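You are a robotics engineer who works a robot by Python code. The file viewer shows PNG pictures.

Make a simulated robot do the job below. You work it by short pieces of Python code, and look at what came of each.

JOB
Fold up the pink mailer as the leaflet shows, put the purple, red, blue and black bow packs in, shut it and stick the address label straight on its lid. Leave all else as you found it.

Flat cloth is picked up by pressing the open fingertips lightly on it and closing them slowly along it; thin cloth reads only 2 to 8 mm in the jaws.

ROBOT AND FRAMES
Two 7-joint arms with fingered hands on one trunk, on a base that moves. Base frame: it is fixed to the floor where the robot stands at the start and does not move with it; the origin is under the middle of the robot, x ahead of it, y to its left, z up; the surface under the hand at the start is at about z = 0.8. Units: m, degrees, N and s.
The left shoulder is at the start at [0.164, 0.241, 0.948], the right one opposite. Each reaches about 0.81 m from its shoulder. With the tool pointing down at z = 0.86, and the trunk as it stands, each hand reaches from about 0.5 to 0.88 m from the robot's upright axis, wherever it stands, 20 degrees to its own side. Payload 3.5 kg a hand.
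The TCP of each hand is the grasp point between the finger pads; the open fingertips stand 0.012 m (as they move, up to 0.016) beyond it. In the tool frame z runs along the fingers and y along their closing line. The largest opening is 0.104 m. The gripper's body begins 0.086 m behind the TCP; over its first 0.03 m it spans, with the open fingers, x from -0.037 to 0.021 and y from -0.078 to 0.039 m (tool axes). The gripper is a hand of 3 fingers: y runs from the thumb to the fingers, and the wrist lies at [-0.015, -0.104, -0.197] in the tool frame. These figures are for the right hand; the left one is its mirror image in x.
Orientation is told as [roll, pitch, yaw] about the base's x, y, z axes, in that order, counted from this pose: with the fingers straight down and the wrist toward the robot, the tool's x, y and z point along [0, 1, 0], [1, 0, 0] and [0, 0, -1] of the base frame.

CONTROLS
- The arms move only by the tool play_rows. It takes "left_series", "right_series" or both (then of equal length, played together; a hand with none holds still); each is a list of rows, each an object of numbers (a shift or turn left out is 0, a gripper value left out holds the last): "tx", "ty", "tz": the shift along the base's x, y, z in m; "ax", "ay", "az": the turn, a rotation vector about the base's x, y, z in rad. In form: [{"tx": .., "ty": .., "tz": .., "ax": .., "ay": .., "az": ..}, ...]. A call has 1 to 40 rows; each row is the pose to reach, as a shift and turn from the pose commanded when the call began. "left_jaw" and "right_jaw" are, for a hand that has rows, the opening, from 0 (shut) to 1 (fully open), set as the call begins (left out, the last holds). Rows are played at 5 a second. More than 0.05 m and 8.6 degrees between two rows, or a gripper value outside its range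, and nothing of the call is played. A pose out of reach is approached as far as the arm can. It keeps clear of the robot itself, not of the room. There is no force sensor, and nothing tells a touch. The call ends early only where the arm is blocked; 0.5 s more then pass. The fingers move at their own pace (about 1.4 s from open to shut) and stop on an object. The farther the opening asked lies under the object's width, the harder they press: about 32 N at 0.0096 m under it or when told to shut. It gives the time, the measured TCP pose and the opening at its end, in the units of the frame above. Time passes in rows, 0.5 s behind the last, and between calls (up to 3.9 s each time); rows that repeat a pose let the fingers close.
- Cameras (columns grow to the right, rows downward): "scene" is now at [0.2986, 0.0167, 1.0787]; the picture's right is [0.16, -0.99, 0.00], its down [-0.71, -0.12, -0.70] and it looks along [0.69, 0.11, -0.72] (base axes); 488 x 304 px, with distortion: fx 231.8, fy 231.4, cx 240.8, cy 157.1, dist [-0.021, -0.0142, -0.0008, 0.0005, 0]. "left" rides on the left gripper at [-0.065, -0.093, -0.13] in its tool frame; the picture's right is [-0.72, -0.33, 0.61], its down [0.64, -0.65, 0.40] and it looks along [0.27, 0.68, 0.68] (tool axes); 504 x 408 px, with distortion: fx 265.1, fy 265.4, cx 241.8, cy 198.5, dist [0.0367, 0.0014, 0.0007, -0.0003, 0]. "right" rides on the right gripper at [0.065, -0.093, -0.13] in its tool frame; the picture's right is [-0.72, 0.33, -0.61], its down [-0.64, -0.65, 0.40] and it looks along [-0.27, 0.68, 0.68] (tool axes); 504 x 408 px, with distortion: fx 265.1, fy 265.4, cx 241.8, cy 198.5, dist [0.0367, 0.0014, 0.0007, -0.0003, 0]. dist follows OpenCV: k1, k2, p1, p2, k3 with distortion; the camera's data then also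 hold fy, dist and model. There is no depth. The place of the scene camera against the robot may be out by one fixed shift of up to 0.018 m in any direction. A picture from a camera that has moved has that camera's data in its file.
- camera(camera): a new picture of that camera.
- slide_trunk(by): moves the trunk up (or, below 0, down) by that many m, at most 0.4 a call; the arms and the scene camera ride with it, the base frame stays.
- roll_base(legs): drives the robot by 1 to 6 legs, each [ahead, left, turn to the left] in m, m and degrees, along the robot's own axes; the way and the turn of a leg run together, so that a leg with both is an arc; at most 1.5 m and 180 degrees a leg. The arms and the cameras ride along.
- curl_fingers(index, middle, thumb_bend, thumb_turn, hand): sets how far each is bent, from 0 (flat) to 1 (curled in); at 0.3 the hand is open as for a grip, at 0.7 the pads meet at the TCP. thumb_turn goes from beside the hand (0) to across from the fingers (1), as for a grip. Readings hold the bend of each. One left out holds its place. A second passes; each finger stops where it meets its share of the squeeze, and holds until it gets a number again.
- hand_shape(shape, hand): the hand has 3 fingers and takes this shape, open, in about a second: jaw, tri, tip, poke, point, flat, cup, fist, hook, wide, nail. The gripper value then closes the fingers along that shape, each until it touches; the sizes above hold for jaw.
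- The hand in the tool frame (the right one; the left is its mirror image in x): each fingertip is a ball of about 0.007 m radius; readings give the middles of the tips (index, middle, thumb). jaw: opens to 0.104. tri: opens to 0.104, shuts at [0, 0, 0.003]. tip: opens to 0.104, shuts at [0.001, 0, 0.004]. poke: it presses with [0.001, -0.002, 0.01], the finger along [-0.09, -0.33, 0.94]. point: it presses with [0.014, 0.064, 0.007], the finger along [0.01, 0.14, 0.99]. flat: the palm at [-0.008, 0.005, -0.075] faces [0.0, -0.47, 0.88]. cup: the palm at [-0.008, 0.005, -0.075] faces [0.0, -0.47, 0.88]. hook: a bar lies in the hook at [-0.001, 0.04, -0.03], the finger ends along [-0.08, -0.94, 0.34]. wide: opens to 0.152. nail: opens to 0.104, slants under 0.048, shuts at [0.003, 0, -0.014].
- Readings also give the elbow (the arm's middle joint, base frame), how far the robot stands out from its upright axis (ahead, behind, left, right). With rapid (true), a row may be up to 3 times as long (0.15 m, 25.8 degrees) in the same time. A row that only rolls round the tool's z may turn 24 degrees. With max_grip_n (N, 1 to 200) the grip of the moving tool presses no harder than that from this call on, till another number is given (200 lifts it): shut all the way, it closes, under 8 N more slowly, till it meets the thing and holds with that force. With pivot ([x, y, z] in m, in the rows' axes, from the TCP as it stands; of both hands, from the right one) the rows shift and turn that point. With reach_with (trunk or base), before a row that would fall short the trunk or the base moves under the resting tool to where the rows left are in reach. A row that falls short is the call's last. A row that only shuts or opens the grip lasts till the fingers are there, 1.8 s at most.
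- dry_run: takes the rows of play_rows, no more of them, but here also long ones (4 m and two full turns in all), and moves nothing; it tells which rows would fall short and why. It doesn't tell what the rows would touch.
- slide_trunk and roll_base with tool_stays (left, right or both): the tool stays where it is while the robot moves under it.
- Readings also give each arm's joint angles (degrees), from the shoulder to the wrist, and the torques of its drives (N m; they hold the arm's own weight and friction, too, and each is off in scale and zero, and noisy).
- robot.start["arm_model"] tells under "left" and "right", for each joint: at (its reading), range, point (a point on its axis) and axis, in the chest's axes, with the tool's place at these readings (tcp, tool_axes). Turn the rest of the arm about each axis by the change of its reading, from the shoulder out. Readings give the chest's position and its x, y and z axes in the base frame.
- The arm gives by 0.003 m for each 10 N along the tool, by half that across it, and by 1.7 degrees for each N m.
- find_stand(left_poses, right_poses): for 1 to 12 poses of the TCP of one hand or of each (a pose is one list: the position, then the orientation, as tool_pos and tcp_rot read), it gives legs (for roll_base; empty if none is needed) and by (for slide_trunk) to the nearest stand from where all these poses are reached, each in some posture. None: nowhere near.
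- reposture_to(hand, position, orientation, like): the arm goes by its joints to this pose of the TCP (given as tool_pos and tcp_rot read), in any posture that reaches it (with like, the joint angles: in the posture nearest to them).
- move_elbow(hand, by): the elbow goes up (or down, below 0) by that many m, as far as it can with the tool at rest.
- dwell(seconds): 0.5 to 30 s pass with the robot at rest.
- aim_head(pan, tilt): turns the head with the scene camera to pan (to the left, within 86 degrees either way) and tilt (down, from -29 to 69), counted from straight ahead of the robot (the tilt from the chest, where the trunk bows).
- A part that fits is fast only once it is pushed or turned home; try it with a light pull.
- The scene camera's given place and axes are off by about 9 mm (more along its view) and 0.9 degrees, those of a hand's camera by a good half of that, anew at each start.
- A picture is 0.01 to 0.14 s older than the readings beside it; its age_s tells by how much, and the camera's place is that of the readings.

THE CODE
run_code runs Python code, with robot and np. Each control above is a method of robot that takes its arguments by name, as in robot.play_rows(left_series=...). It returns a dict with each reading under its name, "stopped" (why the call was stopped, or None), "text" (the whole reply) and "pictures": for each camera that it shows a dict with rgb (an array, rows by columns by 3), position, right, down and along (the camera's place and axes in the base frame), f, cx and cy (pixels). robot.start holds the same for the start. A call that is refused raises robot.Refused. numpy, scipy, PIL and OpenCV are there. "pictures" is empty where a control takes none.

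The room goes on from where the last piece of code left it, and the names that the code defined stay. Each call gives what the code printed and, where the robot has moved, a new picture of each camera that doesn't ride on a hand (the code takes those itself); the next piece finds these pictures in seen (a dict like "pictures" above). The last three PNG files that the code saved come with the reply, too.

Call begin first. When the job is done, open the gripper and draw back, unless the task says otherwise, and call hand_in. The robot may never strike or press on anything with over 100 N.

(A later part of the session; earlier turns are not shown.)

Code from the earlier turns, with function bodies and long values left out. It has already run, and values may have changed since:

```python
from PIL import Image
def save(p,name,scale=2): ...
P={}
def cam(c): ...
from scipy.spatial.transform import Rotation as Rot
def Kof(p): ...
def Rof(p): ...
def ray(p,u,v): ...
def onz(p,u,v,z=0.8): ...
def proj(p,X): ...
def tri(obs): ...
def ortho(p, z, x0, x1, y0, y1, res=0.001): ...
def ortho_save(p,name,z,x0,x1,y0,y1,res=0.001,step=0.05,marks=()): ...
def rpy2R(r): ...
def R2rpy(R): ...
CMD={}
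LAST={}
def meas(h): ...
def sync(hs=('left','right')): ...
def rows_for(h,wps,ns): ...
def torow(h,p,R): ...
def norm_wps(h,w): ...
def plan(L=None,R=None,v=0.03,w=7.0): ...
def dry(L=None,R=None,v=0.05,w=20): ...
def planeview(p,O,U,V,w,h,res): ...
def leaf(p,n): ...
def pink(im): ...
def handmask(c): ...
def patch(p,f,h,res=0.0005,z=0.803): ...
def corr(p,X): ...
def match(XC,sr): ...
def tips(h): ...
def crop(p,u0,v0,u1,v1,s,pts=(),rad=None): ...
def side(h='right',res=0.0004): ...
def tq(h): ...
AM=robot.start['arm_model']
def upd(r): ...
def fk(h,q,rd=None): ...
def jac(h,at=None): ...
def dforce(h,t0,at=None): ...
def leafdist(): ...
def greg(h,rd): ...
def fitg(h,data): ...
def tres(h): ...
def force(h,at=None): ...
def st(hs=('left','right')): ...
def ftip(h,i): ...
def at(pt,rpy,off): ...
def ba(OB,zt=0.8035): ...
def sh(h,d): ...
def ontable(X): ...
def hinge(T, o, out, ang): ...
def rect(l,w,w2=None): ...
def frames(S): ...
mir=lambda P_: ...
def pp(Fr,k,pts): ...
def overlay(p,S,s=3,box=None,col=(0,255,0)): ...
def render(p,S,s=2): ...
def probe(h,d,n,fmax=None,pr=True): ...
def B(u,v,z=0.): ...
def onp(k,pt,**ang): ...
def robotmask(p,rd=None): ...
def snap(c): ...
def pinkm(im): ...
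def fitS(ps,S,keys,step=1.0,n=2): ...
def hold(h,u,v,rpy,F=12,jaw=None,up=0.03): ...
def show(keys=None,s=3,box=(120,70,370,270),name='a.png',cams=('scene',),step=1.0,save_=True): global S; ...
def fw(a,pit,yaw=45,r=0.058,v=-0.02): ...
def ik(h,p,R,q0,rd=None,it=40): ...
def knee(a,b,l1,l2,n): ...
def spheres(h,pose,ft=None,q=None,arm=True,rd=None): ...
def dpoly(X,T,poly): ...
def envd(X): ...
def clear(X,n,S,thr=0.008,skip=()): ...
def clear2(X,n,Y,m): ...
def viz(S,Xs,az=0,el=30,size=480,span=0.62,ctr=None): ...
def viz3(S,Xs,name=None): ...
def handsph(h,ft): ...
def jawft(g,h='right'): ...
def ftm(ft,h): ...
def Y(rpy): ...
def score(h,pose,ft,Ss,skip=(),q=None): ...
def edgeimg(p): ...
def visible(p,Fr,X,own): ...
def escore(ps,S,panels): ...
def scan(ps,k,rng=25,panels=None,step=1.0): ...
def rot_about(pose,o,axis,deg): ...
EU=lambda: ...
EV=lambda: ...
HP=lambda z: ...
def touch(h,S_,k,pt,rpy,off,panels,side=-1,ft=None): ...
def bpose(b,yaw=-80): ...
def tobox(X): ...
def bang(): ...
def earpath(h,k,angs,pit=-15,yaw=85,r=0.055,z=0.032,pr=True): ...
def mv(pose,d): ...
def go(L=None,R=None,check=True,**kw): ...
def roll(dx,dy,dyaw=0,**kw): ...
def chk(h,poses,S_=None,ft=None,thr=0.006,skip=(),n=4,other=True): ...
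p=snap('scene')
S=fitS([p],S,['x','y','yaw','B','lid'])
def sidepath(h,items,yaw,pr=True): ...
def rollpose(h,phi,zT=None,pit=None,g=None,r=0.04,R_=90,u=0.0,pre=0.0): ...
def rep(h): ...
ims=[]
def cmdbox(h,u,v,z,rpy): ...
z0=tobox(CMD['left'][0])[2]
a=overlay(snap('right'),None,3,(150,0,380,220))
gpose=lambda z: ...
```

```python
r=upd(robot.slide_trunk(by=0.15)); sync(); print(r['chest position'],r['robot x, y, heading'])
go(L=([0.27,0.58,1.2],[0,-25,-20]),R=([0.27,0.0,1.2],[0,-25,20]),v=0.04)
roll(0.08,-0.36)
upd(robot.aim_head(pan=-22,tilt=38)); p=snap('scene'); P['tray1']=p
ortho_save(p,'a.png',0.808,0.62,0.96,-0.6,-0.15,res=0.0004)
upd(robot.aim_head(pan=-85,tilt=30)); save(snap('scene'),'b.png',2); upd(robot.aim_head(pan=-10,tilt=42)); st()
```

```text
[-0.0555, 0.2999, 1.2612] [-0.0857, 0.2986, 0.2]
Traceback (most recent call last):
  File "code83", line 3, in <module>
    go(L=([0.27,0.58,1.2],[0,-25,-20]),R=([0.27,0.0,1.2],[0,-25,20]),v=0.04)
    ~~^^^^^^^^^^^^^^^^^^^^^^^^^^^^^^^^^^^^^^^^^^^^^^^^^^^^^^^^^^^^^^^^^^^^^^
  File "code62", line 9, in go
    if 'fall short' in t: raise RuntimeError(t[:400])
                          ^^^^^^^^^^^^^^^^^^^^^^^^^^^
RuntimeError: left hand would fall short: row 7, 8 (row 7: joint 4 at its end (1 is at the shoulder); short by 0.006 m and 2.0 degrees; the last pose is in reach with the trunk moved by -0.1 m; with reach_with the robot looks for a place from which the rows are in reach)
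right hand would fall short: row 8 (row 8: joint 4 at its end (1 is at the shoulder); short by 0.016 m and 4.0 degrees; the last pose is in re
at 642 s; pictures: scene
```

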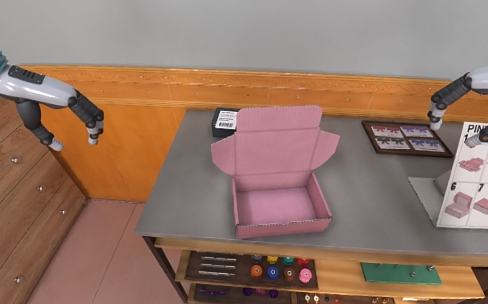

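```python
go(L=([0.34,0.60,1.22],[0,-15,-30]),R=([0.34,-0.04,1.22],[0,-15,30]),v=0.04)
def chkroll(dx,dy,dyaw=0,n=10):
    out={}; c=np.array([*LAST['robot x, y, heading'][:2],0])
    for h in('left','right'):
        X,nn,_,_=spheres(h,meas(h))
        for t in np.linspace(0,1,n+1):
            Z=X.copy(); Z[:,:3]=(Z[:,:3]-c)@Rot.from_euler('z',dyaw*t,degrees=True).as_matrix().T+c+[dx*t,dy*t,0]
            for k,v in clear(Z,nn,S,0.04).items(): out[h+k]=min(v,out.get(h+k,99))
    print('roll clear',out); return out
assert not chkroll(0.08,-0.36)
roll(0.08,-0.36)
upd(robot.aim_head(pan=-22,tilt=38)); p=snap('scene'); P['tray1']=p
ortho_save(p,'a.png',0.808,0.62,0.96,-0.6,-0.15,res=0.0004)
upd(robot.aim_head(pan=-85,tilt=30)); save(snap('scene'),'b.png',2); upd(robot.aim_head(pan=-10,tilt=42)); st()
```

```text
left [0.3393, 0.6008, 1.2193] [0.2, -14.9, -30.0] err [-0.7  0.8 -0.7] F [ 0.8 -0.3 -0.6] gap 0.0406 q [ 45  74  -6 126  88 -76  13] 
right [0.3405, -0.0395, 1.2197] [-0.2, -15.2, 30.2] err [ 0.5  0.5 -0.3] F [-0.7 -1.   0.6] gap 0.0397 q [ 39  96 -12 121 105 -54   1] leaf 0.34
roll clear {}
base [-0.0083, -0.0589, -0.3] None
left [0.4196, 0.2415, 1.2195] [0.0, -14.9, -30.4] err [ 1.2 -0.8 -0.5] F [ 0.9 -0.4 -1.1] gap 0.0406 q [ 45  74  -6 126  89 -76  13] 
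right [0.4164, -0.3984, 1.2203] [-0.3, -15.3, 29.9] err [0.2 0.3 0.4] F [-0.7 -1.3  0.4] gap 0.0397 q [ 39  96 -12 121 105 -54   1] leaf 0.20
at 651 s; pictures: scene, a.png, b.png
```

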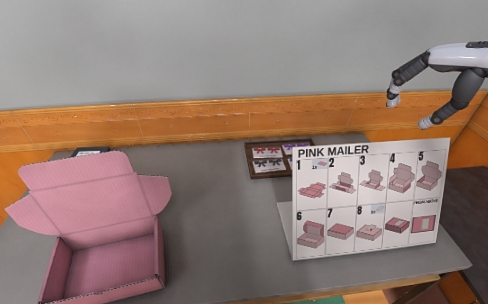

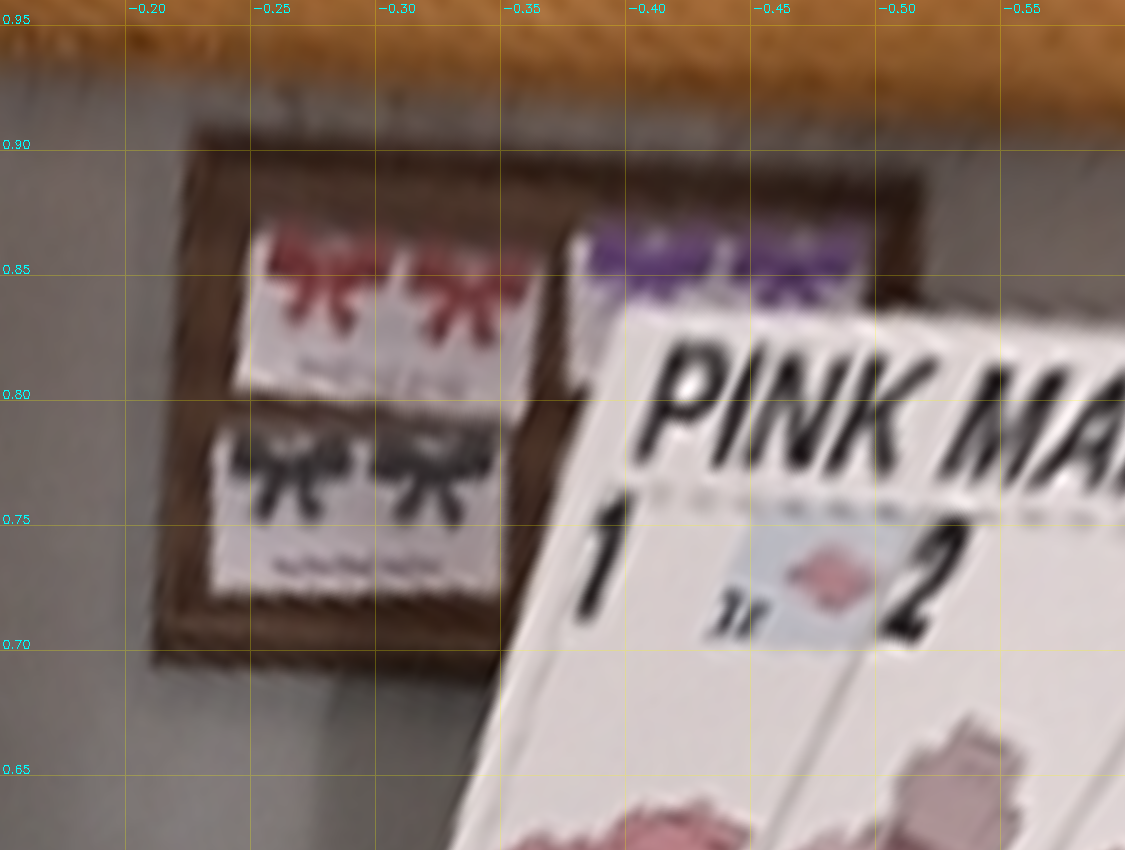

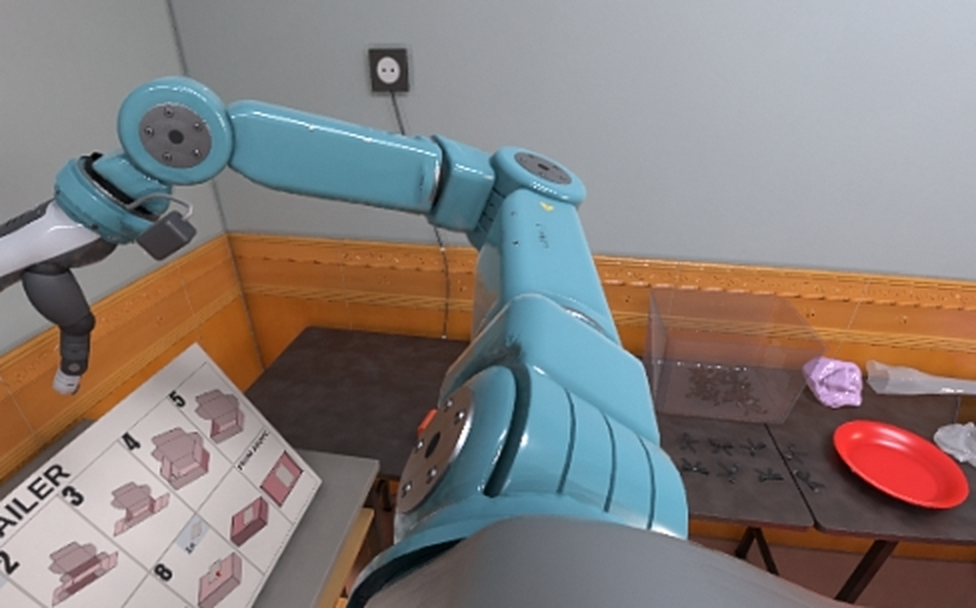

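```python
upd(robot.aim_head(pan=-85,tilt=30)); p=snap('scene'); upd(robot.aim_head(pan=-10,tilt=42))
for z in(0.72,0.8): print([np.round(onz(p,u,v,z),2) for u,v in[(345,260),(405,265),(487,272),(190,229)]])
CH=np.array([[0.9554,0.1457,23.9],[1.11,0.083,13.3],[1.154,0.0627,10.0],[1.2612,0.030,4.5]])
print(LAST['chest axes'],LAST['chest position'])
def fake(x,y,hd,z):
    xo=np.interp(z,CH[:,0],CH[:,1]);pt=np.interp(z,CH[:,0],CH[:,2]); Rz=Rot.from_euler('z',hd,degrees=True).as_matrix()
    return {'chest position':Rz@[xo,0,0]+[x,y,z],'chest axes':(Rz@Rot.from_euler('y',pt,degrees=True).as_matrix()).T}
packs={'black':(0.755,-0.293),'red':(0.832,-0.305),'blue':(0.745,-0.43),'purple':(0.835,-0.438)}
q0=np.array([75,25,-70,60,80,-55,0.])
for x,y,hd,z in[(0.06,-0.15,-50,1.11),(0.06,-0.2,-55,1.11),(0.06,-0.25,-55,1.11),(0.06,-0.2,-70,1.11),(0.06,-0.25,-70,1.154),(0.06,-0.15,-55,1.0),(0.06,-0.2,-55,1.0)]:
    rd=fake(x,y,hd,z); o=[]
    for yaw in(-3,-93):
      for k in('black','purple','blue'):
        X,n,q,err=spheres('left',(np.array([*packs[k],0.815]),rpy2R([0,0,yaw])),jawft(0.8,'left'),q0,rd=rd); o.append('%s%d:%d/%d'%(k[:3],yaw,err*1000,envd(X)['leaflet'].min()*1000))
    print((x,y,hd,z),o)
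```

```text
[array([-0.27, -0.73,  0.72]), array([-0.48, -0.72,  0.72]), array([-0.77, -0.7 ,  0.72]), array([ 0.31, -0.82,  0.72])]
[array([-0.24, -0.67,  0.8 ]), array([-0.42, -0.66,  0.8 ]), array([-0.67, -0.64,  0.8 ]), array([ 0.28, -0.75,  0.8 ])]
[[0.9963, -0.0043, -0.0856], [0.0043, 1.0, 0.0], [0.0856, -0.0004, 0.9963]] [0.0223, -0.0577, 1.2643]
(0.06, -0.15, -50, 1.11) ['bla-3:0/76', 'pur-3:0/48', 'blu-3:0/49', 'bla-93:0/170', 'pur-93:28/1', 'blu-93:0/113']
(0.06, -0.2, -55, 1.11) ['bla-3:0/75', 'pur-3:0/53', 'blu-3:0/53', 'bla-93:0/164', 'pur-93:0/14', 'blu-93:0/103']
(0.06, -0.25, -55, 1.11) ['bla-3:0/68', 'pur-3:0/41', 'blu-3:0/49', 'bla-93:0/136', 'pur-93:0/19', 'blu-93:0/84']
(0.06, -0.2, -70, 1.11) ['bla-3:0/64', 'pur-3:0/37', 'blu-3:0/48', 'bla-93:0/123', 'pur-93:0/21', 'blu-93:0/77']
(0.06, -0.25, -70, 1.154) ['bla-3:0/60', 'pur-3:0/43', 'blu-3:0/46', 'bla-93:0/119', 'pur-93:0/8', 'blu-93:0/77']
(0.06, -0.15, -55, 1.0) ['bla-3:0/76', 'pur-3:0/68', 'blu-3:0/75', 'bla-93:0/145', 'pur-93:0/67', 'blu-93:0/104']
(0.06, -0.2, -55, 1.0) ['bla-3:0/76', 'pur-3:0/42', 'blu-3:0/53', 'bla-93:0/112', 'pur-93:0/41', 'blu-93:0/76']
at 655 s; pictures: scene
```

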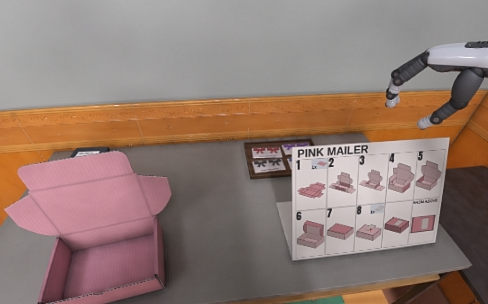

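```python
go(L=([0.33,0.33,1.24],[0,-15,0]),v=0.04)
assert not chkroll(0.06,-0.09,-50)
roll(0.06,-0.09,-50)
st(); print(LAST['left_elbow'],LAST['right_elbow'],LAST['stands out'])
def armrep(h='left'):
    X,n,_,_=spheres(h,meas(h)); print(h,'elbow',LAST[h+'_elbow'],clear(X,n,S,0.07,('table',)))
armrep()
upd(robot.aim_head(pan=45,tilt=45))
```

```text
left [0.3298, 0.3288, 1.2407] [0.0, -14.7, 0.0] err [-0.2 -1.2  0.7] F [ 1.9 -0.8 -2.2] gap 0.0403 q [  16   68   46  140   81 -105   34] 
roll clear {'leftupper/T': 34}
Traceback (most recent call last):
  File "code86", line 3, in <module>
    assert not chkroll(0.06,-0.09,-50)
           ^^^^^^^^^^^^^^^^^^^^^^^^^^^
AssertionError
at 657 s; pictures: scene
```

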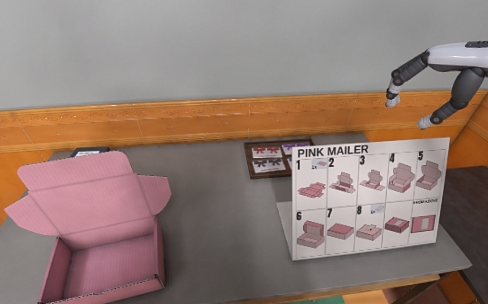

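```python
print(LAST['left_elbow'])
r=upd(robot.move_elbow(hand='left',by=0.15)); sync(); print(r['left_elbow'],r['left_joint angles'],r['stopped'])
assert not chkroll(0.06,-0.09,-50)
roll(0.06,-0.09,-50)
st(); print(LAST['left_elbow'],LAST['right_elbow'],LAST['stands out'])
def armrep(h='left'):
    X,n,_,_=spheres(h,meas(h)); print(h,'elbow',LAST[h+'_elbow'],clear(X,n,S,0.07,('table',)))
armrep()
upd(robot.aim_head(pan=45,tilt=45))
```

```text
[0.0789, 0.4709, 1.173]
[-0.0077, 0.4798, 1.2505] [-59.9, 74.1, 106.6, 140.3, 87.3, -79.1, 35.9] None
roll clear {}
base [0.0063, -0.1619, -50.4] None
left [0.5198, -0.1746, 1.2401] [0.1, -14.7, -50.1] err [0. 0. 0.] F [-0.2  0.7  0.1] gap 0.0403 q [-60  74 106 140  87 -79  36] 
right [0.0164, -0.708, 1.2205] [-0.2, -15.4, -20.2] err [0. 0. 0.] F [-1.  -0.3  0.4] gap 0.0397 q [ 43  95 -17 121 104 -54   1] leaf 0.51
[0.4193, 0.1865, 1.2523] [-0.375, -0.5515, 1.3001] [0.483, 0.24, 0.605, 0.608]
left elbow [0.4193, 0.1865, 1.2523] {}
at 663 s; pictures: scene
```

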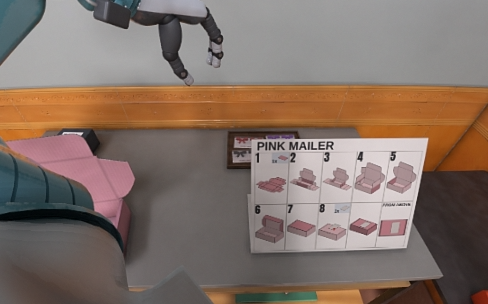

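```python
tp=np.array([0.62,-0.12,1.2]); tR=[0,-15,-45]
q1,e=ik('left',tp,rpy2R(tR),[100,50,-70,100,80,-70,30]); print(q1.round(),e)
qa=np.array(LAST['left_joint angles'])
for t in np.linspace(0,1,9):
    q=qa+(q1-qa)*t; p_,R_,pts,_,_=fk('left',q); X,n,_,_=spheres('left',(p_,R_),q=q); print(np.round(p_,2),np.round(pts[3],2),clear(X,n,S,0.08,('table',)))
```

```text
[ 95. 116. -70. 125.  87. -57.  19.] 0.0004736486839615416
[ 0.52 -0.17  1.24] [0.42 0.19 1.25] {}
[ 0.51 -0.21  1.24] [0.44 0.16 1.25] {}
[ 0.5  -0.25  1.24] [0.46 0.14 1.26] {}
[ 0.5  -0.26  1.24] [0.47 0.13 1.28] {}
[ 0.52 -0.26  1.24] [0.47 0.13 1.31] {}
[ 0.54 -0.24  1.24] [0.45 0.15 1.33] {}
[ 0.57 -0.2   1.24] [0.43 0.17 1.33] {}
[ 0.6  -0.16  1.23] [0.4  0.2  1.31] {}
[ 0.62 -0.12  1.2 ] [0.37 0.22 1.28] {}
at 663 s; pictures: none, as the robot has not moved
```

```python
r=upd(robot.reposture_to(hand='left',position=tp.tolist(),orientation=tR,like=[float(x) for x in q1])); sync(); st(['left'])
assert not chkroll(0.045,0.0)
roll(0.045,0.0)
go(L=([0.70,-0.12,1.22],[0,-15,-45]))
r=upd(robot.slide_trunk(by=-0.16)); sync(); print(r['chest position'],r['stopped']); st(); armrep(); armrep('right')
save(snap('left'),'a.png',2)
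```

```text
left [0.6185, -0.1196, 1.1998] [-0.1, -15.1, -45.1] err [0. 0. 0.] F [-0.6  0.2  0.6] gap 0.0403 q [-35  64  75 126  77 -77  15] 
roll clear {}
base [0.0513, -0.1648, -50.2] None
left [0.6995, -0.12, 1.2191] [0.0, -15.0, -45.1] err [-0.5  0.  -0.9] F [ 0.3 -0.5 -0.9] gap 0.0403 q [-34  70  75 117  79 -77  12] 
[0.0983, -0.2193, 1.1197] None
left [0.7009, -0.1193, 1.0613] [0.1, -15.0, -45.1] err [0. 0. 0.] F [ 0.  -1.  -1.3] gap 0.0403 q [  0  60  67 122  75 -97   6] 
right [0.0609, -0.7067, 1.0604] [-0.3, -15.3, -20.2] err [0. 0. 0.] F [-1.8  0.2  0.8] gap 0.0397 q [ 62 110 -35 130 114 -43  -5] leaf 0.39
left elbow [0.4953, 0.1058, 0.9883] {'upper/B': 62, 'upper/BR': 64, 'upper/R': 61, 'upper/R1': 59, 'upper/R2': 59, 'upper/lid': -8, 'fore/lid': -6, 'upper/T': 11, 'fore/T': -5, 'upper/DR': -6, 'fore/DR': -4}
right elbow [-0.3321, -0.5314, 1.1884] {}
at 673 s; pictures: scene, a.png
```

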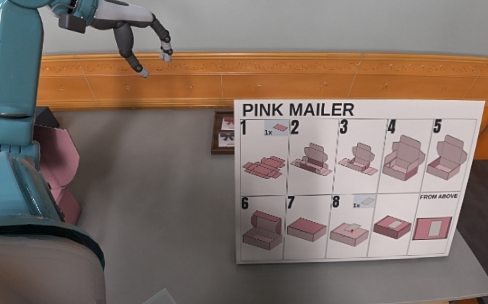

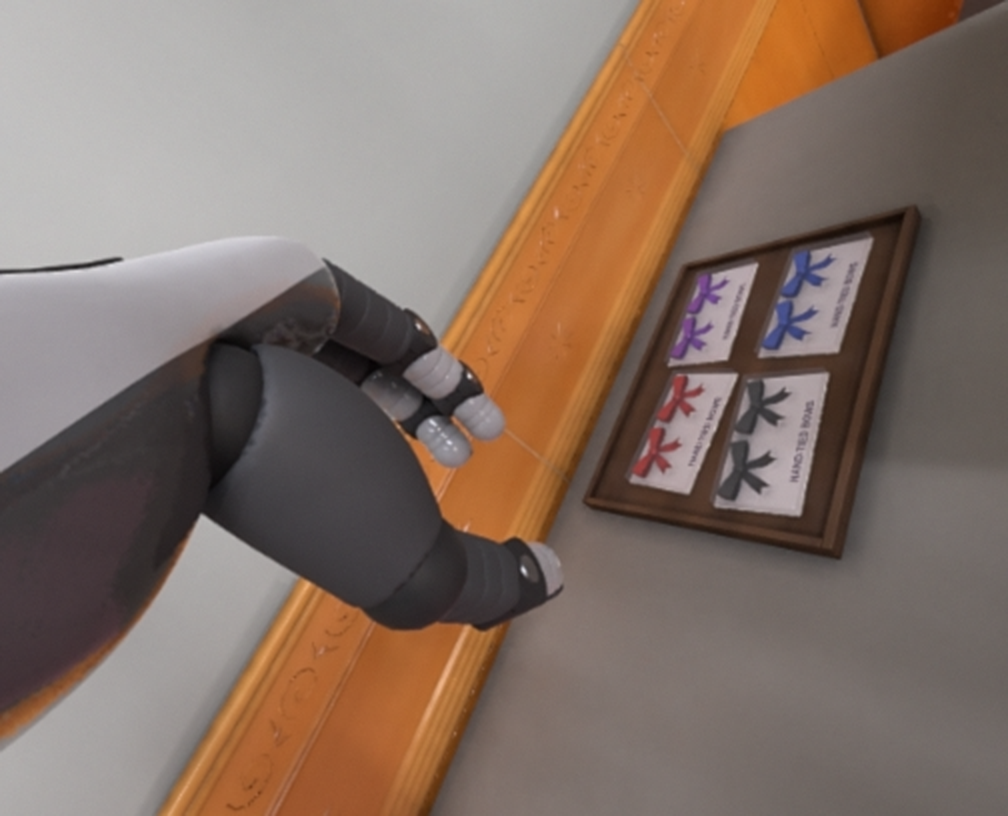

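```python
P['pk0']=snap('left')
r=upd(robot.slide_trunk(by=0.16)); sync(); st(['left']); armrep()
upd(robot.aim_head(pan=85,tilt=50))
S_before=dict(S)
show(['x','y','yaw','B','lid','DR','T'],box=(0,0,400,304),s=2)
```

```text
left [0.6984, -0.119, 1.2216] [0.1, -14.7, -45.2] err [0. 0. 0.] F [ 1.4 -1.6 -1.9] gap 0.0403 q [  8  60  50 116  68 -97   6] 
left elbow [0.4955, 0.1111, 1.1519] {'upper/T': 31, 'fore/T': 44}
{'x': 0.6077, 'y': 0.2816, 'yaw': 0.5, 'F': 87.0, 'FL': 90.0, 'FR': 90.0, 'B': 120.6, 'lid': 0.1, 'DL': 0.0, 'BL': 90.0, 'BR': 90.0, 'R': 90.0, 'R1': 90.0, 'R2': 90.0, 'L': 90.0, 'L1': 90.0, 'L2': 90.0, 'DR': 8.8, 'T': -72.4}
at 677 s; pictures: scene, a.png
```

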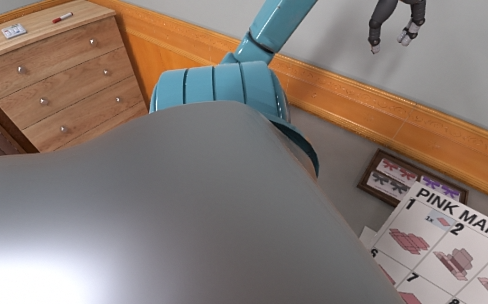

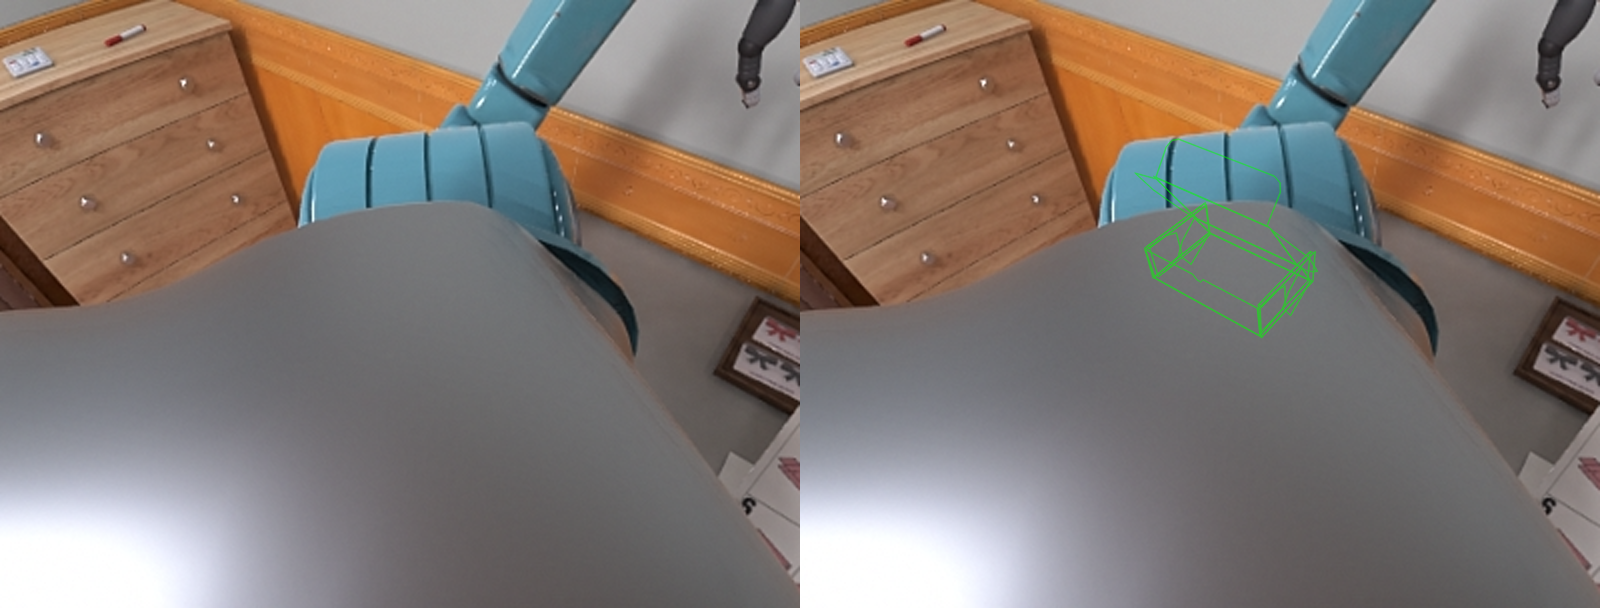

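```python
S=dict(S_before)
r=upd(robot.slide_trunk(by=0.08)); sync(); armrep()
assert not chkroll(-0.13,0.3,50)
roll(-0.13,0.3,50)
upd(robot.aim_head(pan=8,tilt=50))
show(['x','y','yaw','B','lid'],box=(130,30,380,230),s=3); st()
```

```text
left elbow [0.4934, 0.1037, 1.229] {}
roll clear {}
base [-0.1875, 0.0528, -0.7] None
{'x': 0.4516, 'y': 0.1922, 'yaw': 12.3, 'F': 87.0, 'FL': 90.0, 'FR': 90.0, 'B': 90.3, 'lid': -10.9, 'DL': 0.0, 'BL': 90.0, 'BR': 90.0, 'R': 90.0, 'R1': 90.0, 'R2': 90.0, 'L': 90.0, 'L1': 90.0, 'L2': 90.0}
left [0.1997, 0.573, 1.3013] [0.0, -14.9, 4.6] err [ 0.  -0.2  0.1] F [ 1.1 -0.2 -1.3] gap 0.0403 q [ 12  60  45 115  65 -97   5] 
right [0.2363, -0.293, 1.3007] [-0.3, -15.4, 29.7] err [ 0.2 -0.2 -0.2] F [-0.4 -1.   0.3] gap 0.0397 q [ 38  88 -13 119  98 -58   2] leaf 0.38
at 684 s; pictures: scene, a.png
```

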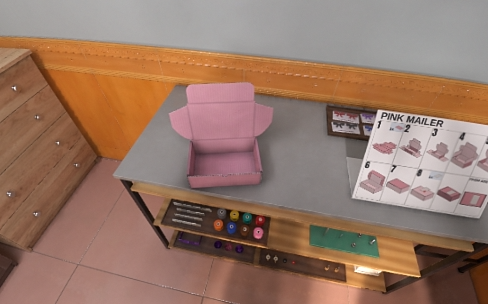

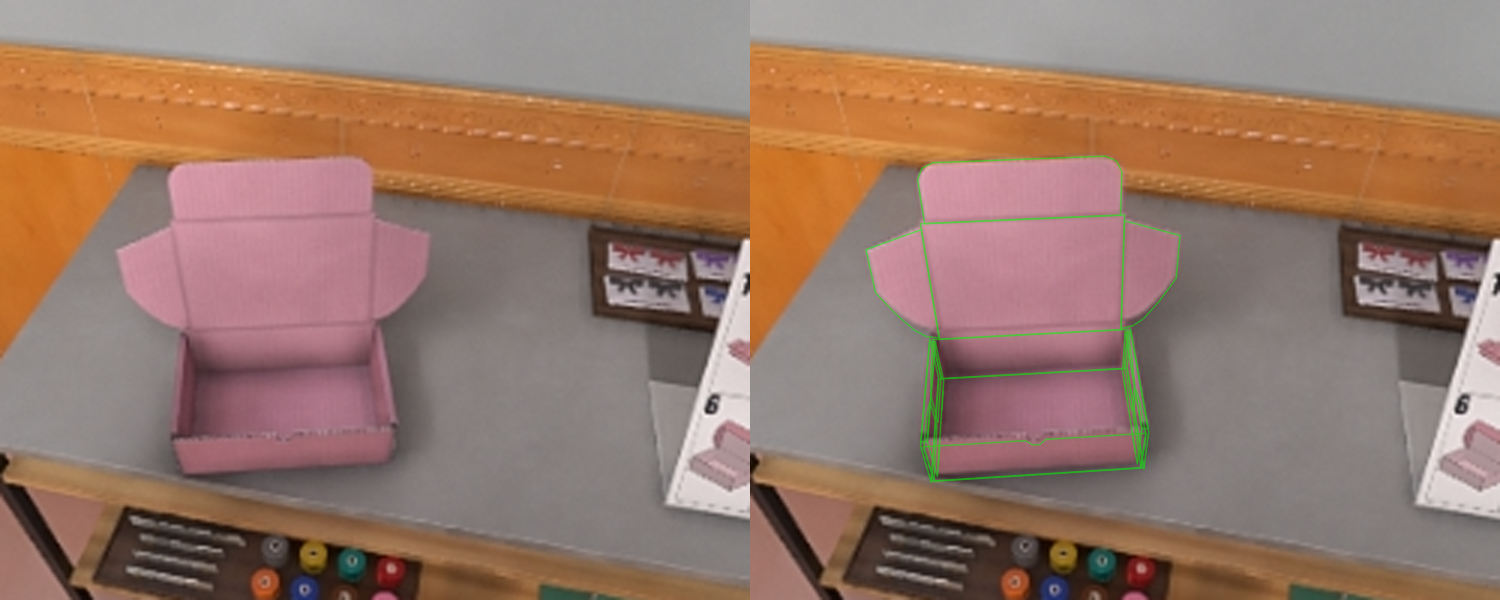

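```python
ARMP=('fore','upper','wrist','flange','cam')
def armclear(h,thr=0.08):
    X,n,_,_=spheres(h,meas(h)); m=np.isin(n,ARMP); o=clear(X[m],n[m],S,thr); return o
def gom(h,poses,step=0.04,ang=12,lim=20,v=0.02,pr=False,**kw):
    k=h[0].upper(); rows=plan(**{k:poses},v=step,w=ang)[h]; worst={}
    t=dry(**{k:poses})
    if 'fall short' in t: raise RuntimeError(t[:400])
    for i,pose in enumerate(rows):
        go(**{k:pose},v=v,quiet=True,check=False,**(kw if i==0 else {})); o=armclear(h)
        for kk,vv in o.items(): worst[kk]=min(vv,worst.get(kk,999))
        if pr: print(np.round(pose[0],3),LAST[h+'_elbow'],dict(sorted(o.items(),key=lambda x:x[1])[:3]))
        if min(o.values(),default=99)<lim: st([h]); raise RuntimeError('close %s elbow %s'%(o,LAST[h+'_elbow']))
    st([h]); print('  elbow',LAST[h+'_elbow'],dict(sorted(worst.items(),key=lambda x:x[1])[:4]))
def trunk(z,step=0.04,lim=25):
    while abs(z-LAST['chest position'][2])>0.012:
        r=upd(robot.slide_trunk(by=float(np.clip(z-LAST['chest position'][2],-step,step)))); sync()
        for h in('left','right'):
            X,n,_,_=spheres(h,meas(h)); o=clear(X,n,S,0.08)
            if min(o.values(),default=99)<lim: raise RuntimeError('close %s %s'%(h,o))
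        if r['stopped']: raise RuntimeError(r['stopped'])
    print('chest',LAST['chest position'])
def drive(x,y,hd):
    x0,y0,h0=LAST['robot x, y, heading']
    if abs(hd-h0)>1.5:
        assert not chkroll(0,0,hd-h0); roll(0,0,float(hd-h0))
    x0,y0,h0=LAST['robot x, y, heading']
    if np.hypot(x-x0,y-y0)>0.01:
        assert not chkroll(x-x0,y-y0); roll(x-x0,y-y0)
drive(-0.10,0.30,0)
go(L=([0.30,0.66,1.22],[0,-10,-50]),R=([0.30,-0.04,1.24],[0,-15,30]),v=0.04)
trunk(1.13)
upd(robot.aim_head(pan=0,tilt=45))
show(['x','y','yaw','B','lid'],box=(170,20,400,260),s=3); st()
```

```text
roll clear {}
base [-0.0979, 0.2992, -0.6] None
left [0.2981, 0.661, 1.2222] [0.0, -10.1, -50.3] err [-1.9  1.   2.2] F [-0.1 -0.4 -0.8] gap 0.0403 q [ 19  55  20 112  92 -95 -27] 
right [0.3022, -0.039, 1.2405] [0.0, -14.9, 30.0] err [2.2 1.  0.5] F [-2.9 -2.7  3. ] gap 0.0397 q [ 35 103 -30 128 101 -34   0] leaf 0.37
chest [-0.0259, 0.2974, 1.1315]
{'x': 0.4588, 'y': 0.1933, 'yaw': 11.6, 'F': 87.0, 'FL': 90.0, 'FR': 90.0, 'B': 92.1, 'lid': -11.0, 'DL': 0.0, 'BL': 90.0, 'BR': 90.0, 'R': 90.0, 'R1': 90.0, 'R2': 90.0, 'L': 90.0, 'L1': 90.0, 'L2': 90.0}
left [0.3002, 0.6616, 0.9907] [-0.3, -9.9, -50.1] err [ 0.2  0.  -0.4] F [ 0.2 -0.  -0.3] gap 0.0403 q [  9  58  38 122 100 -92 -25] 
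right [0.3022, -0.0392, 1.0102] [0.0, -14.9, 30.0] err [ 0.   0.1 -0.3] F [-1.1 -1.6  0.6] gap 0.0397 q [ 61 114 -48 137 108 -30  -6] leaf 0.29
at 696 s; pictures: scene, a.png
```

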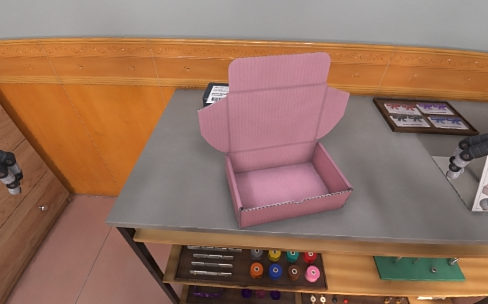

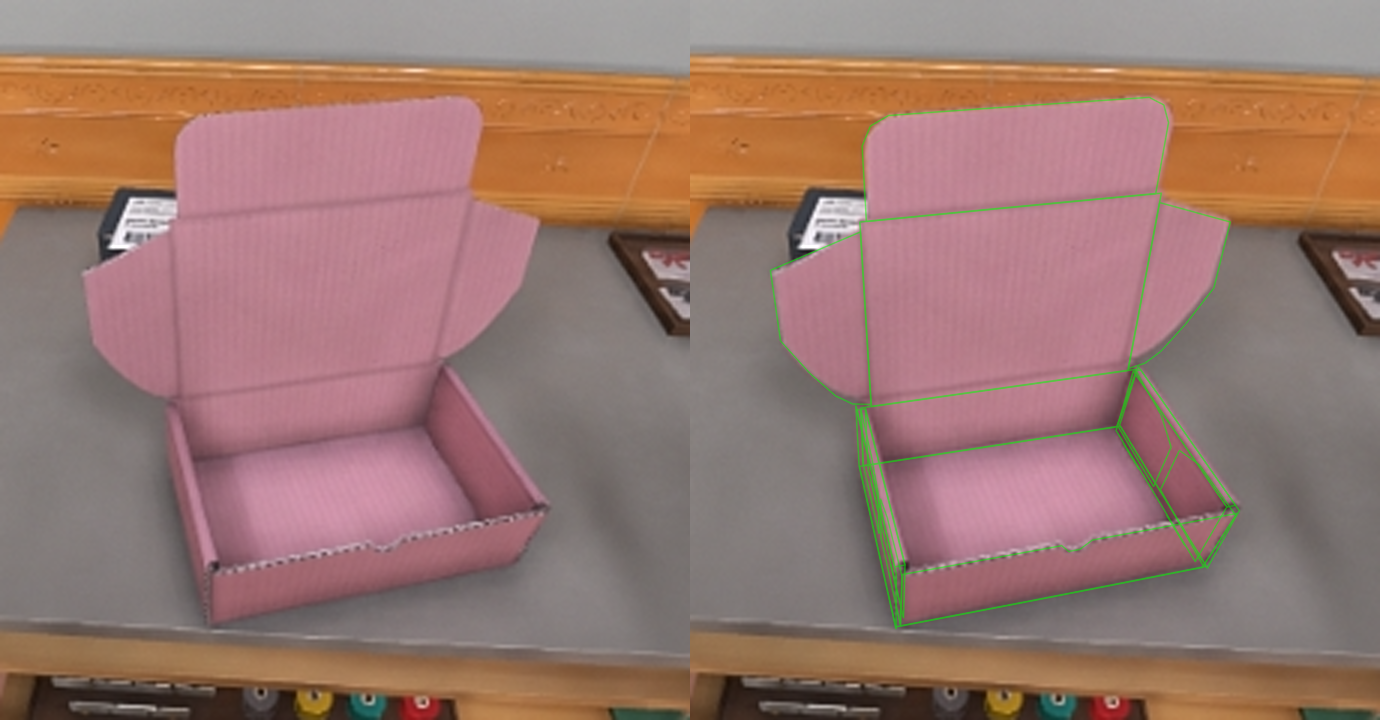

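```python
S.update(B=89,lid=-7)
gposeL=lambda z,u=-0.005:(B(u,0.121,z),Y([0,0,-90]))
gom('left',[gposeL(0.12,-0.02),gposeL(0.048)],lj=0.4,lim=10)
go(L=(None,None),lj=0.0,max_grip_n=20)
S.update(x=0.47,y=0.42,yaw=-4)
go(L=mv(gposeL(0.048),[0,0,0.001]),v=0.012,w=2)
go(L=(None,None),lj=0.4,quiet=True,hold=1)
go(L=sh('left',[0,0,0.07]),quiet=True,max_grip_n=200)
go(L=([0.33,0.68,1.0],[0,-10,-50]))
show(['x','y','yaw','B','lid'],box=(70,20,300,260),s=3)
p=P['pk0']; ortho_save(p,'b.png',0.808,0.66,0.94,-0.55,-0.19,res=0.0003)
```

```text
left [0.4297, 0.3103, 0.8485] [0.2, -0.3, -78.2] err [ 0.1 -0.5 -1.5] F [ 0.  -0.   0.1] gap 0.0403 q [ 62  18 -48  91  66 -78 -26] 
  elbow [0.235, 0.6065, 0.9559] {'wrist/DL': 62, 'flange/DL': 63}
left [0.4297, 0.3105, 0.8485] [0.2, -0.3, -78.2] err [ 0.1 -0.3 -1.5] F [-0.2  0.5  0.1] gap 0.0075 q [ 62  18 -48  91  66 -78 -26] 
left [0.4719, 0.5409, 0.8526] [0.3, -0.4, -93.9] err [-1.6 -0.2  1.6] F [ 0.2 -0.6 -1.1] gap 0.0057 q [ 67  35 -38  67  88 -94 -74] 
left [0.3304, 0.6801, 1.0017] [0.0, -10.3, -49.9] err [0.4 0.1 1.7] F [ 0.5 -0.1 -0.7] gap 0.0415 q [  6  69  34 113 105 -83 -30] 
{'x': 0.4712, 'y': 0.4208, 'yaw': -3.0, 'F': 87.0, 'FL': 90.0, 'FR': 90.0, 'B': 87.8, 'lid': -4.0, 'DL': 0.0, 'BL': 90.0, 'BR': 90.0, 'R': 90.0, 'R1': 90.0, 'R2': 90.0, 'L': 90.0, 'L1': 90.0, 'L2': 90.0}
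at 719 s; pictures: scene, a.png, b.png
```

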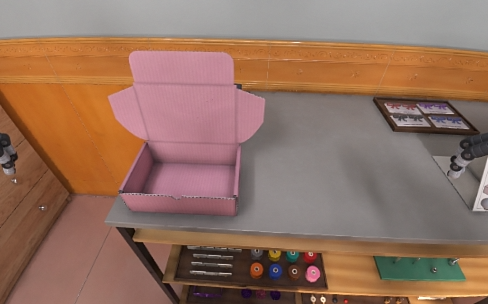

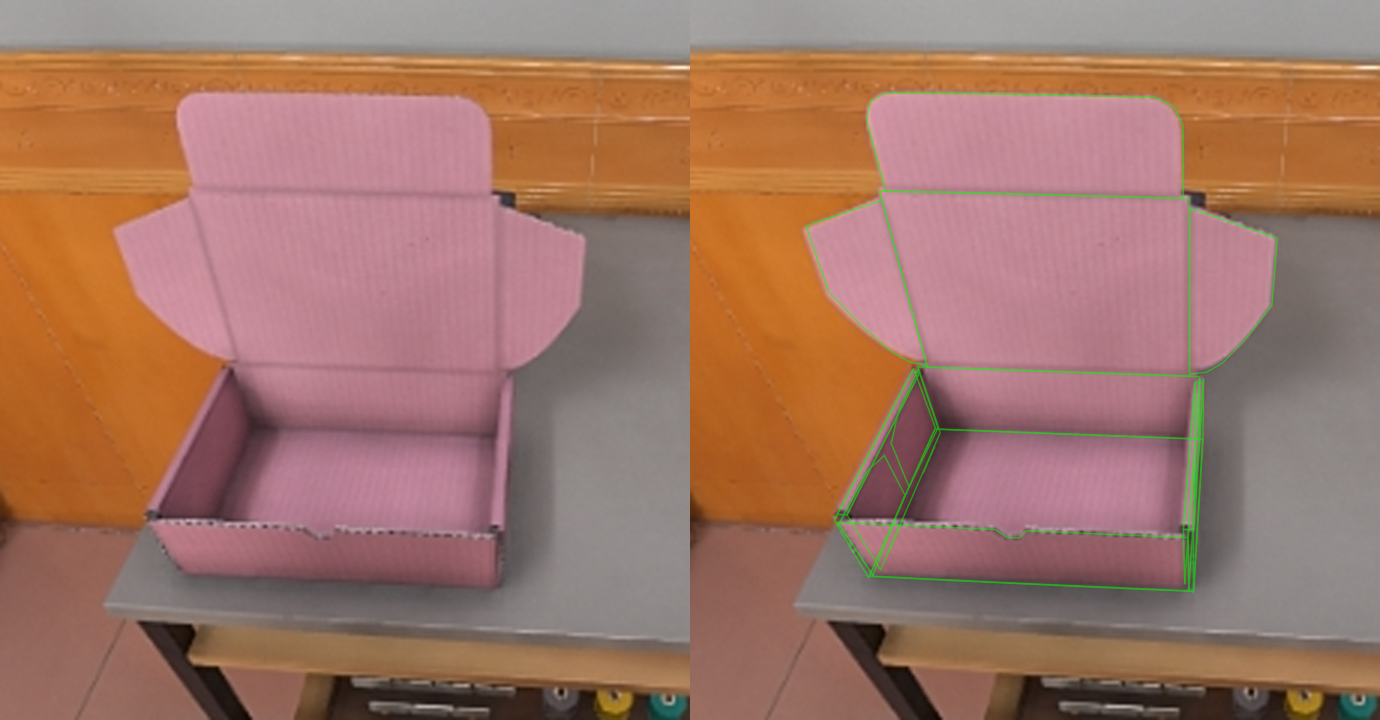

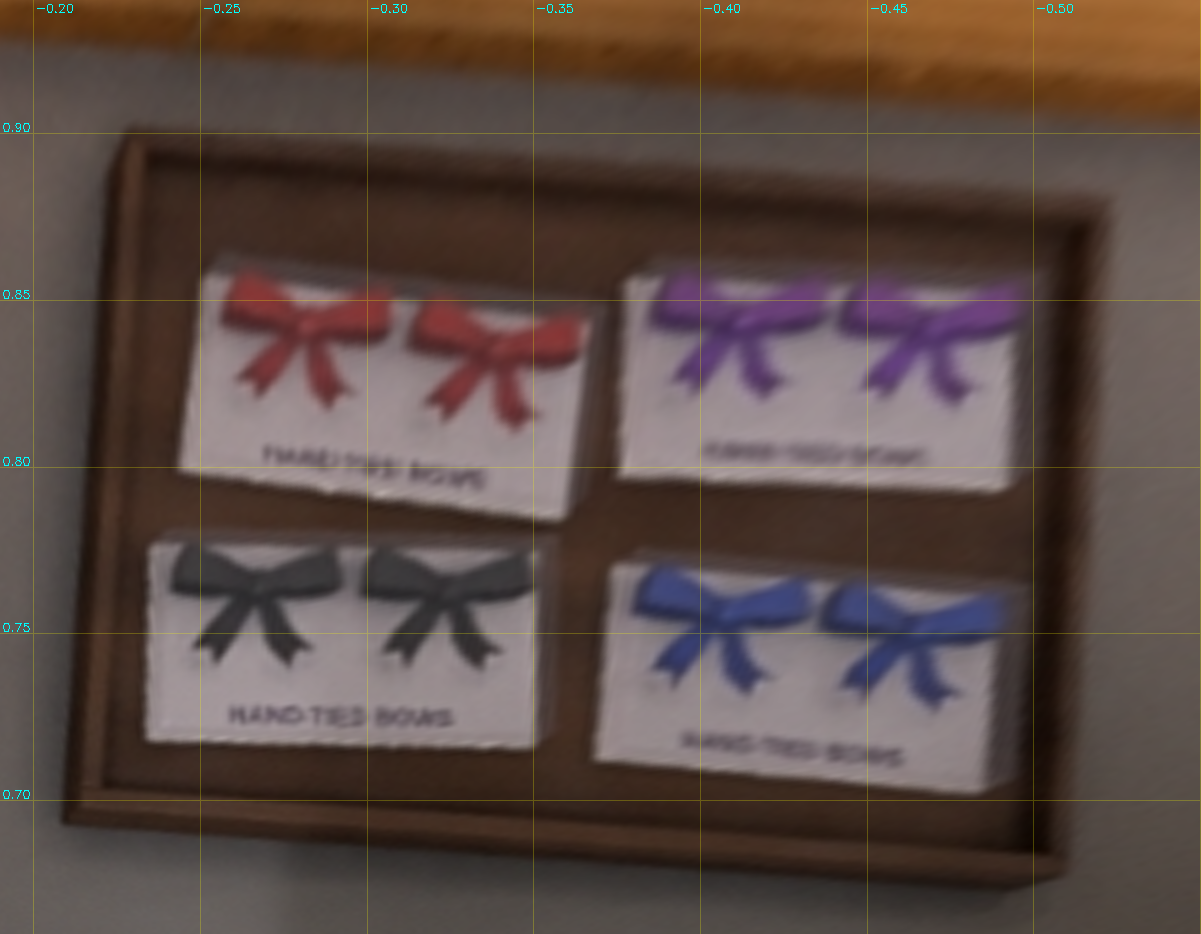

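```python
S.update(B=89,lid=-6)
packs={'black':(0.747,-0.293,-1),'red':(0.821,-0.305,-6.5),'blue':(0.737,-0.430,-5),'purple':(0.825,-0.435,-2)}
def swivel(rd,pose):
    sh_=fk('left',AM['left']['at'],rd)[2][1]; w=pose[0]+pose[1]@np.array([0.015,-0.104,-0.197]); d=np.linalg.norm(w-sh_); out=[]
    e=(w-sh_)/d; lft=np.cross([0,0,1],e); lft/=np.linalg.norm(lft); up=np.cross(e,lft)
    for a in(-90,-45,0,45,90):
        el=knee(sh_,w,0.303,0.283,lft*np.cos(np.radians(a))+up*np.sin(np.radians(a)))
        X=np.array([[*y,.045] for y in np.linspace(w,el,10)]+[[*y,.058] for y in np.linspace(el,sh_,10)]); o=clear(X,np.array(['a']*20),S,0.3); out.append(min(v for k,v in o.items() if 'table' not in k))
    return round(float(d),3),out
for x,y,hd,z in[(0.06,-0.16,-50,1.11),(0.06,-0.10,-50,1.11),(0.06,-0.10,-60,1.11),(0.06,-0.05,-60,1.05),(0.06,-0.10,-50,1.05)]:
    rd=fake(x,y,hd,z); print((x,y,hd,z))
    for k in('purple','blue'):
      print('  ',k,[(ro,)+swivel(rd,(np.array([*packs[k][:2],0.815]),rpy2R([-ro,0,packs[k][2]]))) for ro in(20,35,45)])
print(rpy2R([-35,0,0]))
```

```text
(0.06, -0.16, -50, 1.11)
   purple [(20, 0.504, [14, 92, 95, 80, 55]), (35, 0.491, [36, 116, 120, 96, 56]), (45, 0.488, [48, 130, 136, 109, 58])]
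   blue [(20, 0.432, [13, 63, 61, 45, 24]), (35, 0.419, [35, 81, 82, 60, 22]), (45, 0.418, [49, 96, 99, 78, 27])]
(0.06, -0.1, -50, 1.11)
   purple [(20, 0.538, [33, 86, 89, 71, 37]), (35, 0.521, [61, 116, 119, 95, 48]), (45, 0.516, [76, 134, 137, 110, 55])]
   blue [(20, 0.47, [22, 62, 60, 41, 14]), (35, 0.452, [47, 83, 83, 60, 16]), (45, 0.448, [64, 99, 101, 79, 24])]
(0.06, -0.1, -60, 1.11)
   purple [(20, 0.505, [24, 98, 100, 85, 56]), (35, 0.49, [46, 121, 124, 102, 59]), (45, 0.487, [59, 136, 141, 114, 62])]
   blue [(20, 0.435, [20, 66, 64, 48, 25]), (35, 0.42, [42, 83, 84, 63, 23]), (45, 0.417, [57, 98, 101, 80, 29])]
(0.06, -0.05, -60, 1.05)
   purple [(20, 0.503, [45, 117, 114, 87, 42]), (35, 0.482, [68, 141, 139, 108, 51]), (45, 0.474, [82, 156, 155, 123, 58])]
   blue [(20, 0.434, [43, 79, 73, 48, 12]), (35, 0.412, [65, 93, 91, 66, 15]), (45, 0.404, [79, 106, 105, 86, 24])]
(0.06, -0.1, -50, 1.05)
   purple [(20, 0.506, [41, 114, 111, 84, 39]), (35, 0.485, [65, 138, 136, 105, 48]), (45, 0.477, [78, 154, 153, 121, 55])]
   blue [(20, 0.436, [40, 78, 72, 46, 11]), (35, 0.415, [63, 92, 90, 65, 13]), (45, 0.407, [77, 105, 105, 84, 22])]
[[ 0.      1.      0.    ]
 [ 0.8192  0.     -0.5736]
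 [-0.5736  0.     -0.8192]]
at 719 s; pictures: none, as the robot has not moved
```

```python
def toA():
    trunk(1.31,step=0.2)
    drive(-0.10,-0.11,LAST['robot x, y, heading'][2]); drive(-0.10,-0.11,-55); drive(0.055,-0.11,-55)
r=upd(robot.move_elbow(hand='left',by=0.08)); sync(); print(r['left_elbow'],r['left_joint angles'])
toA(); st(); armrep(); armrep('right')
upd(robot.aim_head(pan=35,tilt=45))
```

```text
[-0.0141, 0.8364, 1.1087] [-43.3, 80.1, 68.5, 113.2, 117.4, -65.8, -37.2]
chest [-0.0735, 0.2972, 1.3055]
roll clear {}
base [-0.0999, -0.1167, -1.0] None
roll clear {}
base [-0.1035, -0.1166, -54.7] None
roll clear {}
base [0.0626, -0.1103, -54.8] None
left [0.6198, -0.2317, 1.1789] [0.0, -10.2, -103.9] err [0. 0. 0.] F [0.1 0.7 0.7] gap 0.0415 q [-13  90  26 104 121 -61 -40] 
right [0.0212, -0.6313, 1.1878] [-0.1, -14.9, -24.0] err [0. 0. 0.] F [-2.  -0.1  0.7] gap 0.0397 q [ 48 102 -39 129 100 -37   0] leaf 0.49
left elbow [0.5446, 0.1466, 1.3106] {}
right elbow [-0.3653, -0.4433, 1.3522] {}
at 732 s; pictures: scene
```

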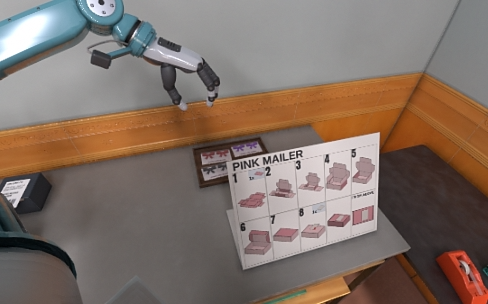

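```python
go(R=sh('right',[0,0,0.05]),quiet=True)
gom('left',([0.73,-0.16,1.2],[-15,0,-50]),step=0.06,v=0.03)
trunk(1.10,step=0.05); armrep(); armrep('right')
upd(robot.hand_shape(shape='tip',hand='left'))
gom('left',([0.76,-0.22,0.93],[-20,5,-40]),pr=True,lj=0.75)
P['pk1']=snap('left'); save(P['pk1'],'a.png',2); print(LAST['left_fingertips'])
```

```text
left [0.7302, -0.1591, 1.1999] [-15.4, 0.0, -49.9] err [ 0.2  0.9 -0.1] F [-0.4  0.8  0.7] gap 0.0415 q [-11  83  37  93  94 -74   9] 
  elbow [0.537, 0.1527, 1.2816] {}
chest [0.1064, -0.1743, 1.1068]
left elbow [0.5614, 0.0746, 0.9825] {}
right elbow [-0.3562, -0.4269, 1.1769] {}
[ 0.74  -0.179  0.976] [0.5623, 0.071, 0.9761] {}
[ 0.75  -0.2    0.953] [0.5603, 0.0686, 0.9753] {}
[ 0.76 -0.22  0.93] [0.5665, 0.0557, 0.9722] {}
left [0.7594, -0.2197, 0.9318] [-20.6, 5.0, -40.2] err [-0.6  0.3  1.8] F [-0.5  0.2 -0.1] gap 0.0771 q [ 26  61  23  95  71 -90  18] 
  elbow [0.5665, 0.0557, 0.9722] {}
[[-0.0002, 0.0451, 0.0045], [0.0089, -0.0044, -0.0467], [-0.0005, -0.0472, 0.0029]]
at 747 s; pictures: scene, a.png
```

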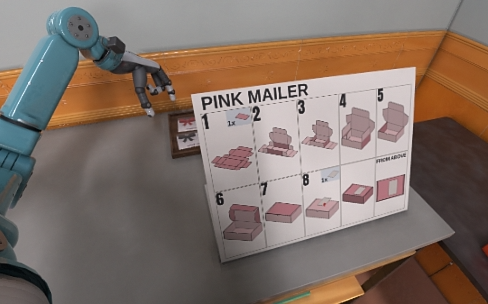

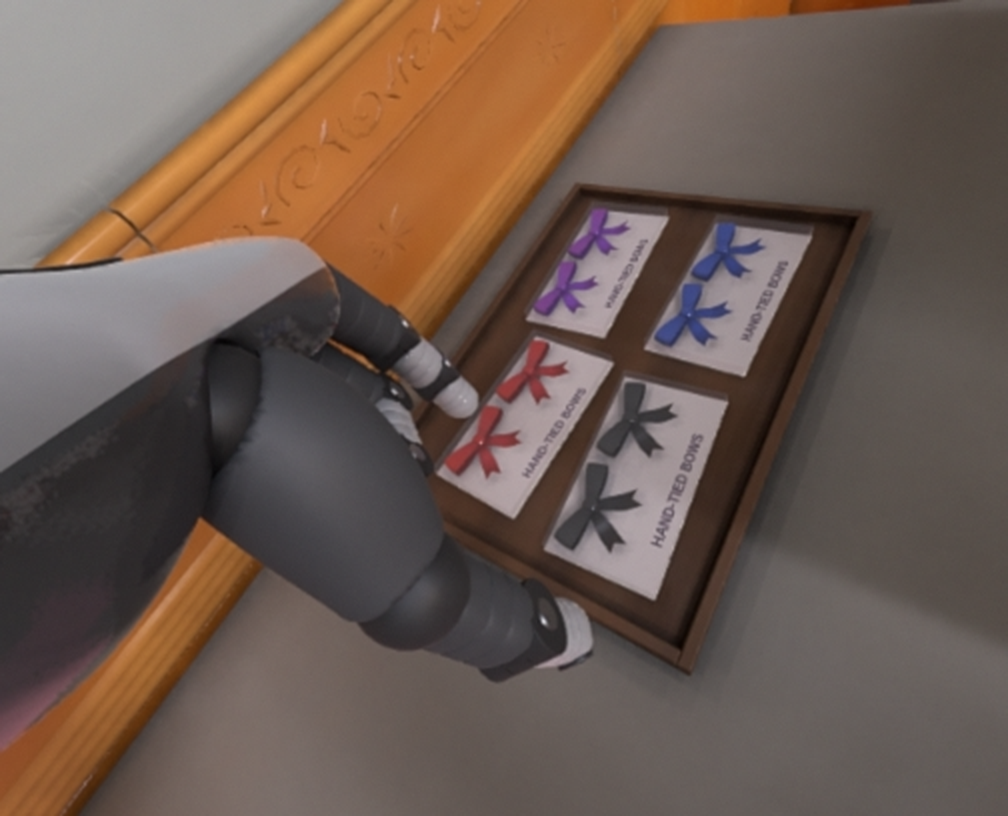

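```python
gom('left',([0.80,-0.36,0.89],[-30,0,-10]),pr=True)
P['pk2']=snap('left'); save(P['pk2'],'a.png',2)
ims=[]
for k in('pk1','pk2'):
    ortho_save(P[k],'t.png',0.805,0.68,0.92,-0.53,-0.21,res=0.0004); ims.append(np.array(Image.open('t.png')))
Image.fromarray(np.hstack(ims)).save('b.png')
```

```text
[ 0.77  -0.255  0.92 ] [0.5644, 0.043, 0.9599] {}
[ 0.78 -0.29  0.91] [0.5658, 0.021, 0.9507] {}
[ 0.79  -0.325  0.9  ] [0.5648, -0.0083, 0.9394] {}
[ 0.8  -0.36  0.89] [0.5594, -0.0373, 0.9263] {'upper/table': 71}
left [0.8004, -0.3614, 0.8894] [-30.4, -0.1, -9.9] err [ 0.4 -1.4 -0.6] F [-1.   0.9  0.4] gap 0.0785 q [ 42  44   1  92  36 -75  55] 
  elbow [0.5594, -0.0373, 0.9263] {'upper/table': 71}
at 751 s; pictures: scene, a.png, t.png, b.png
```

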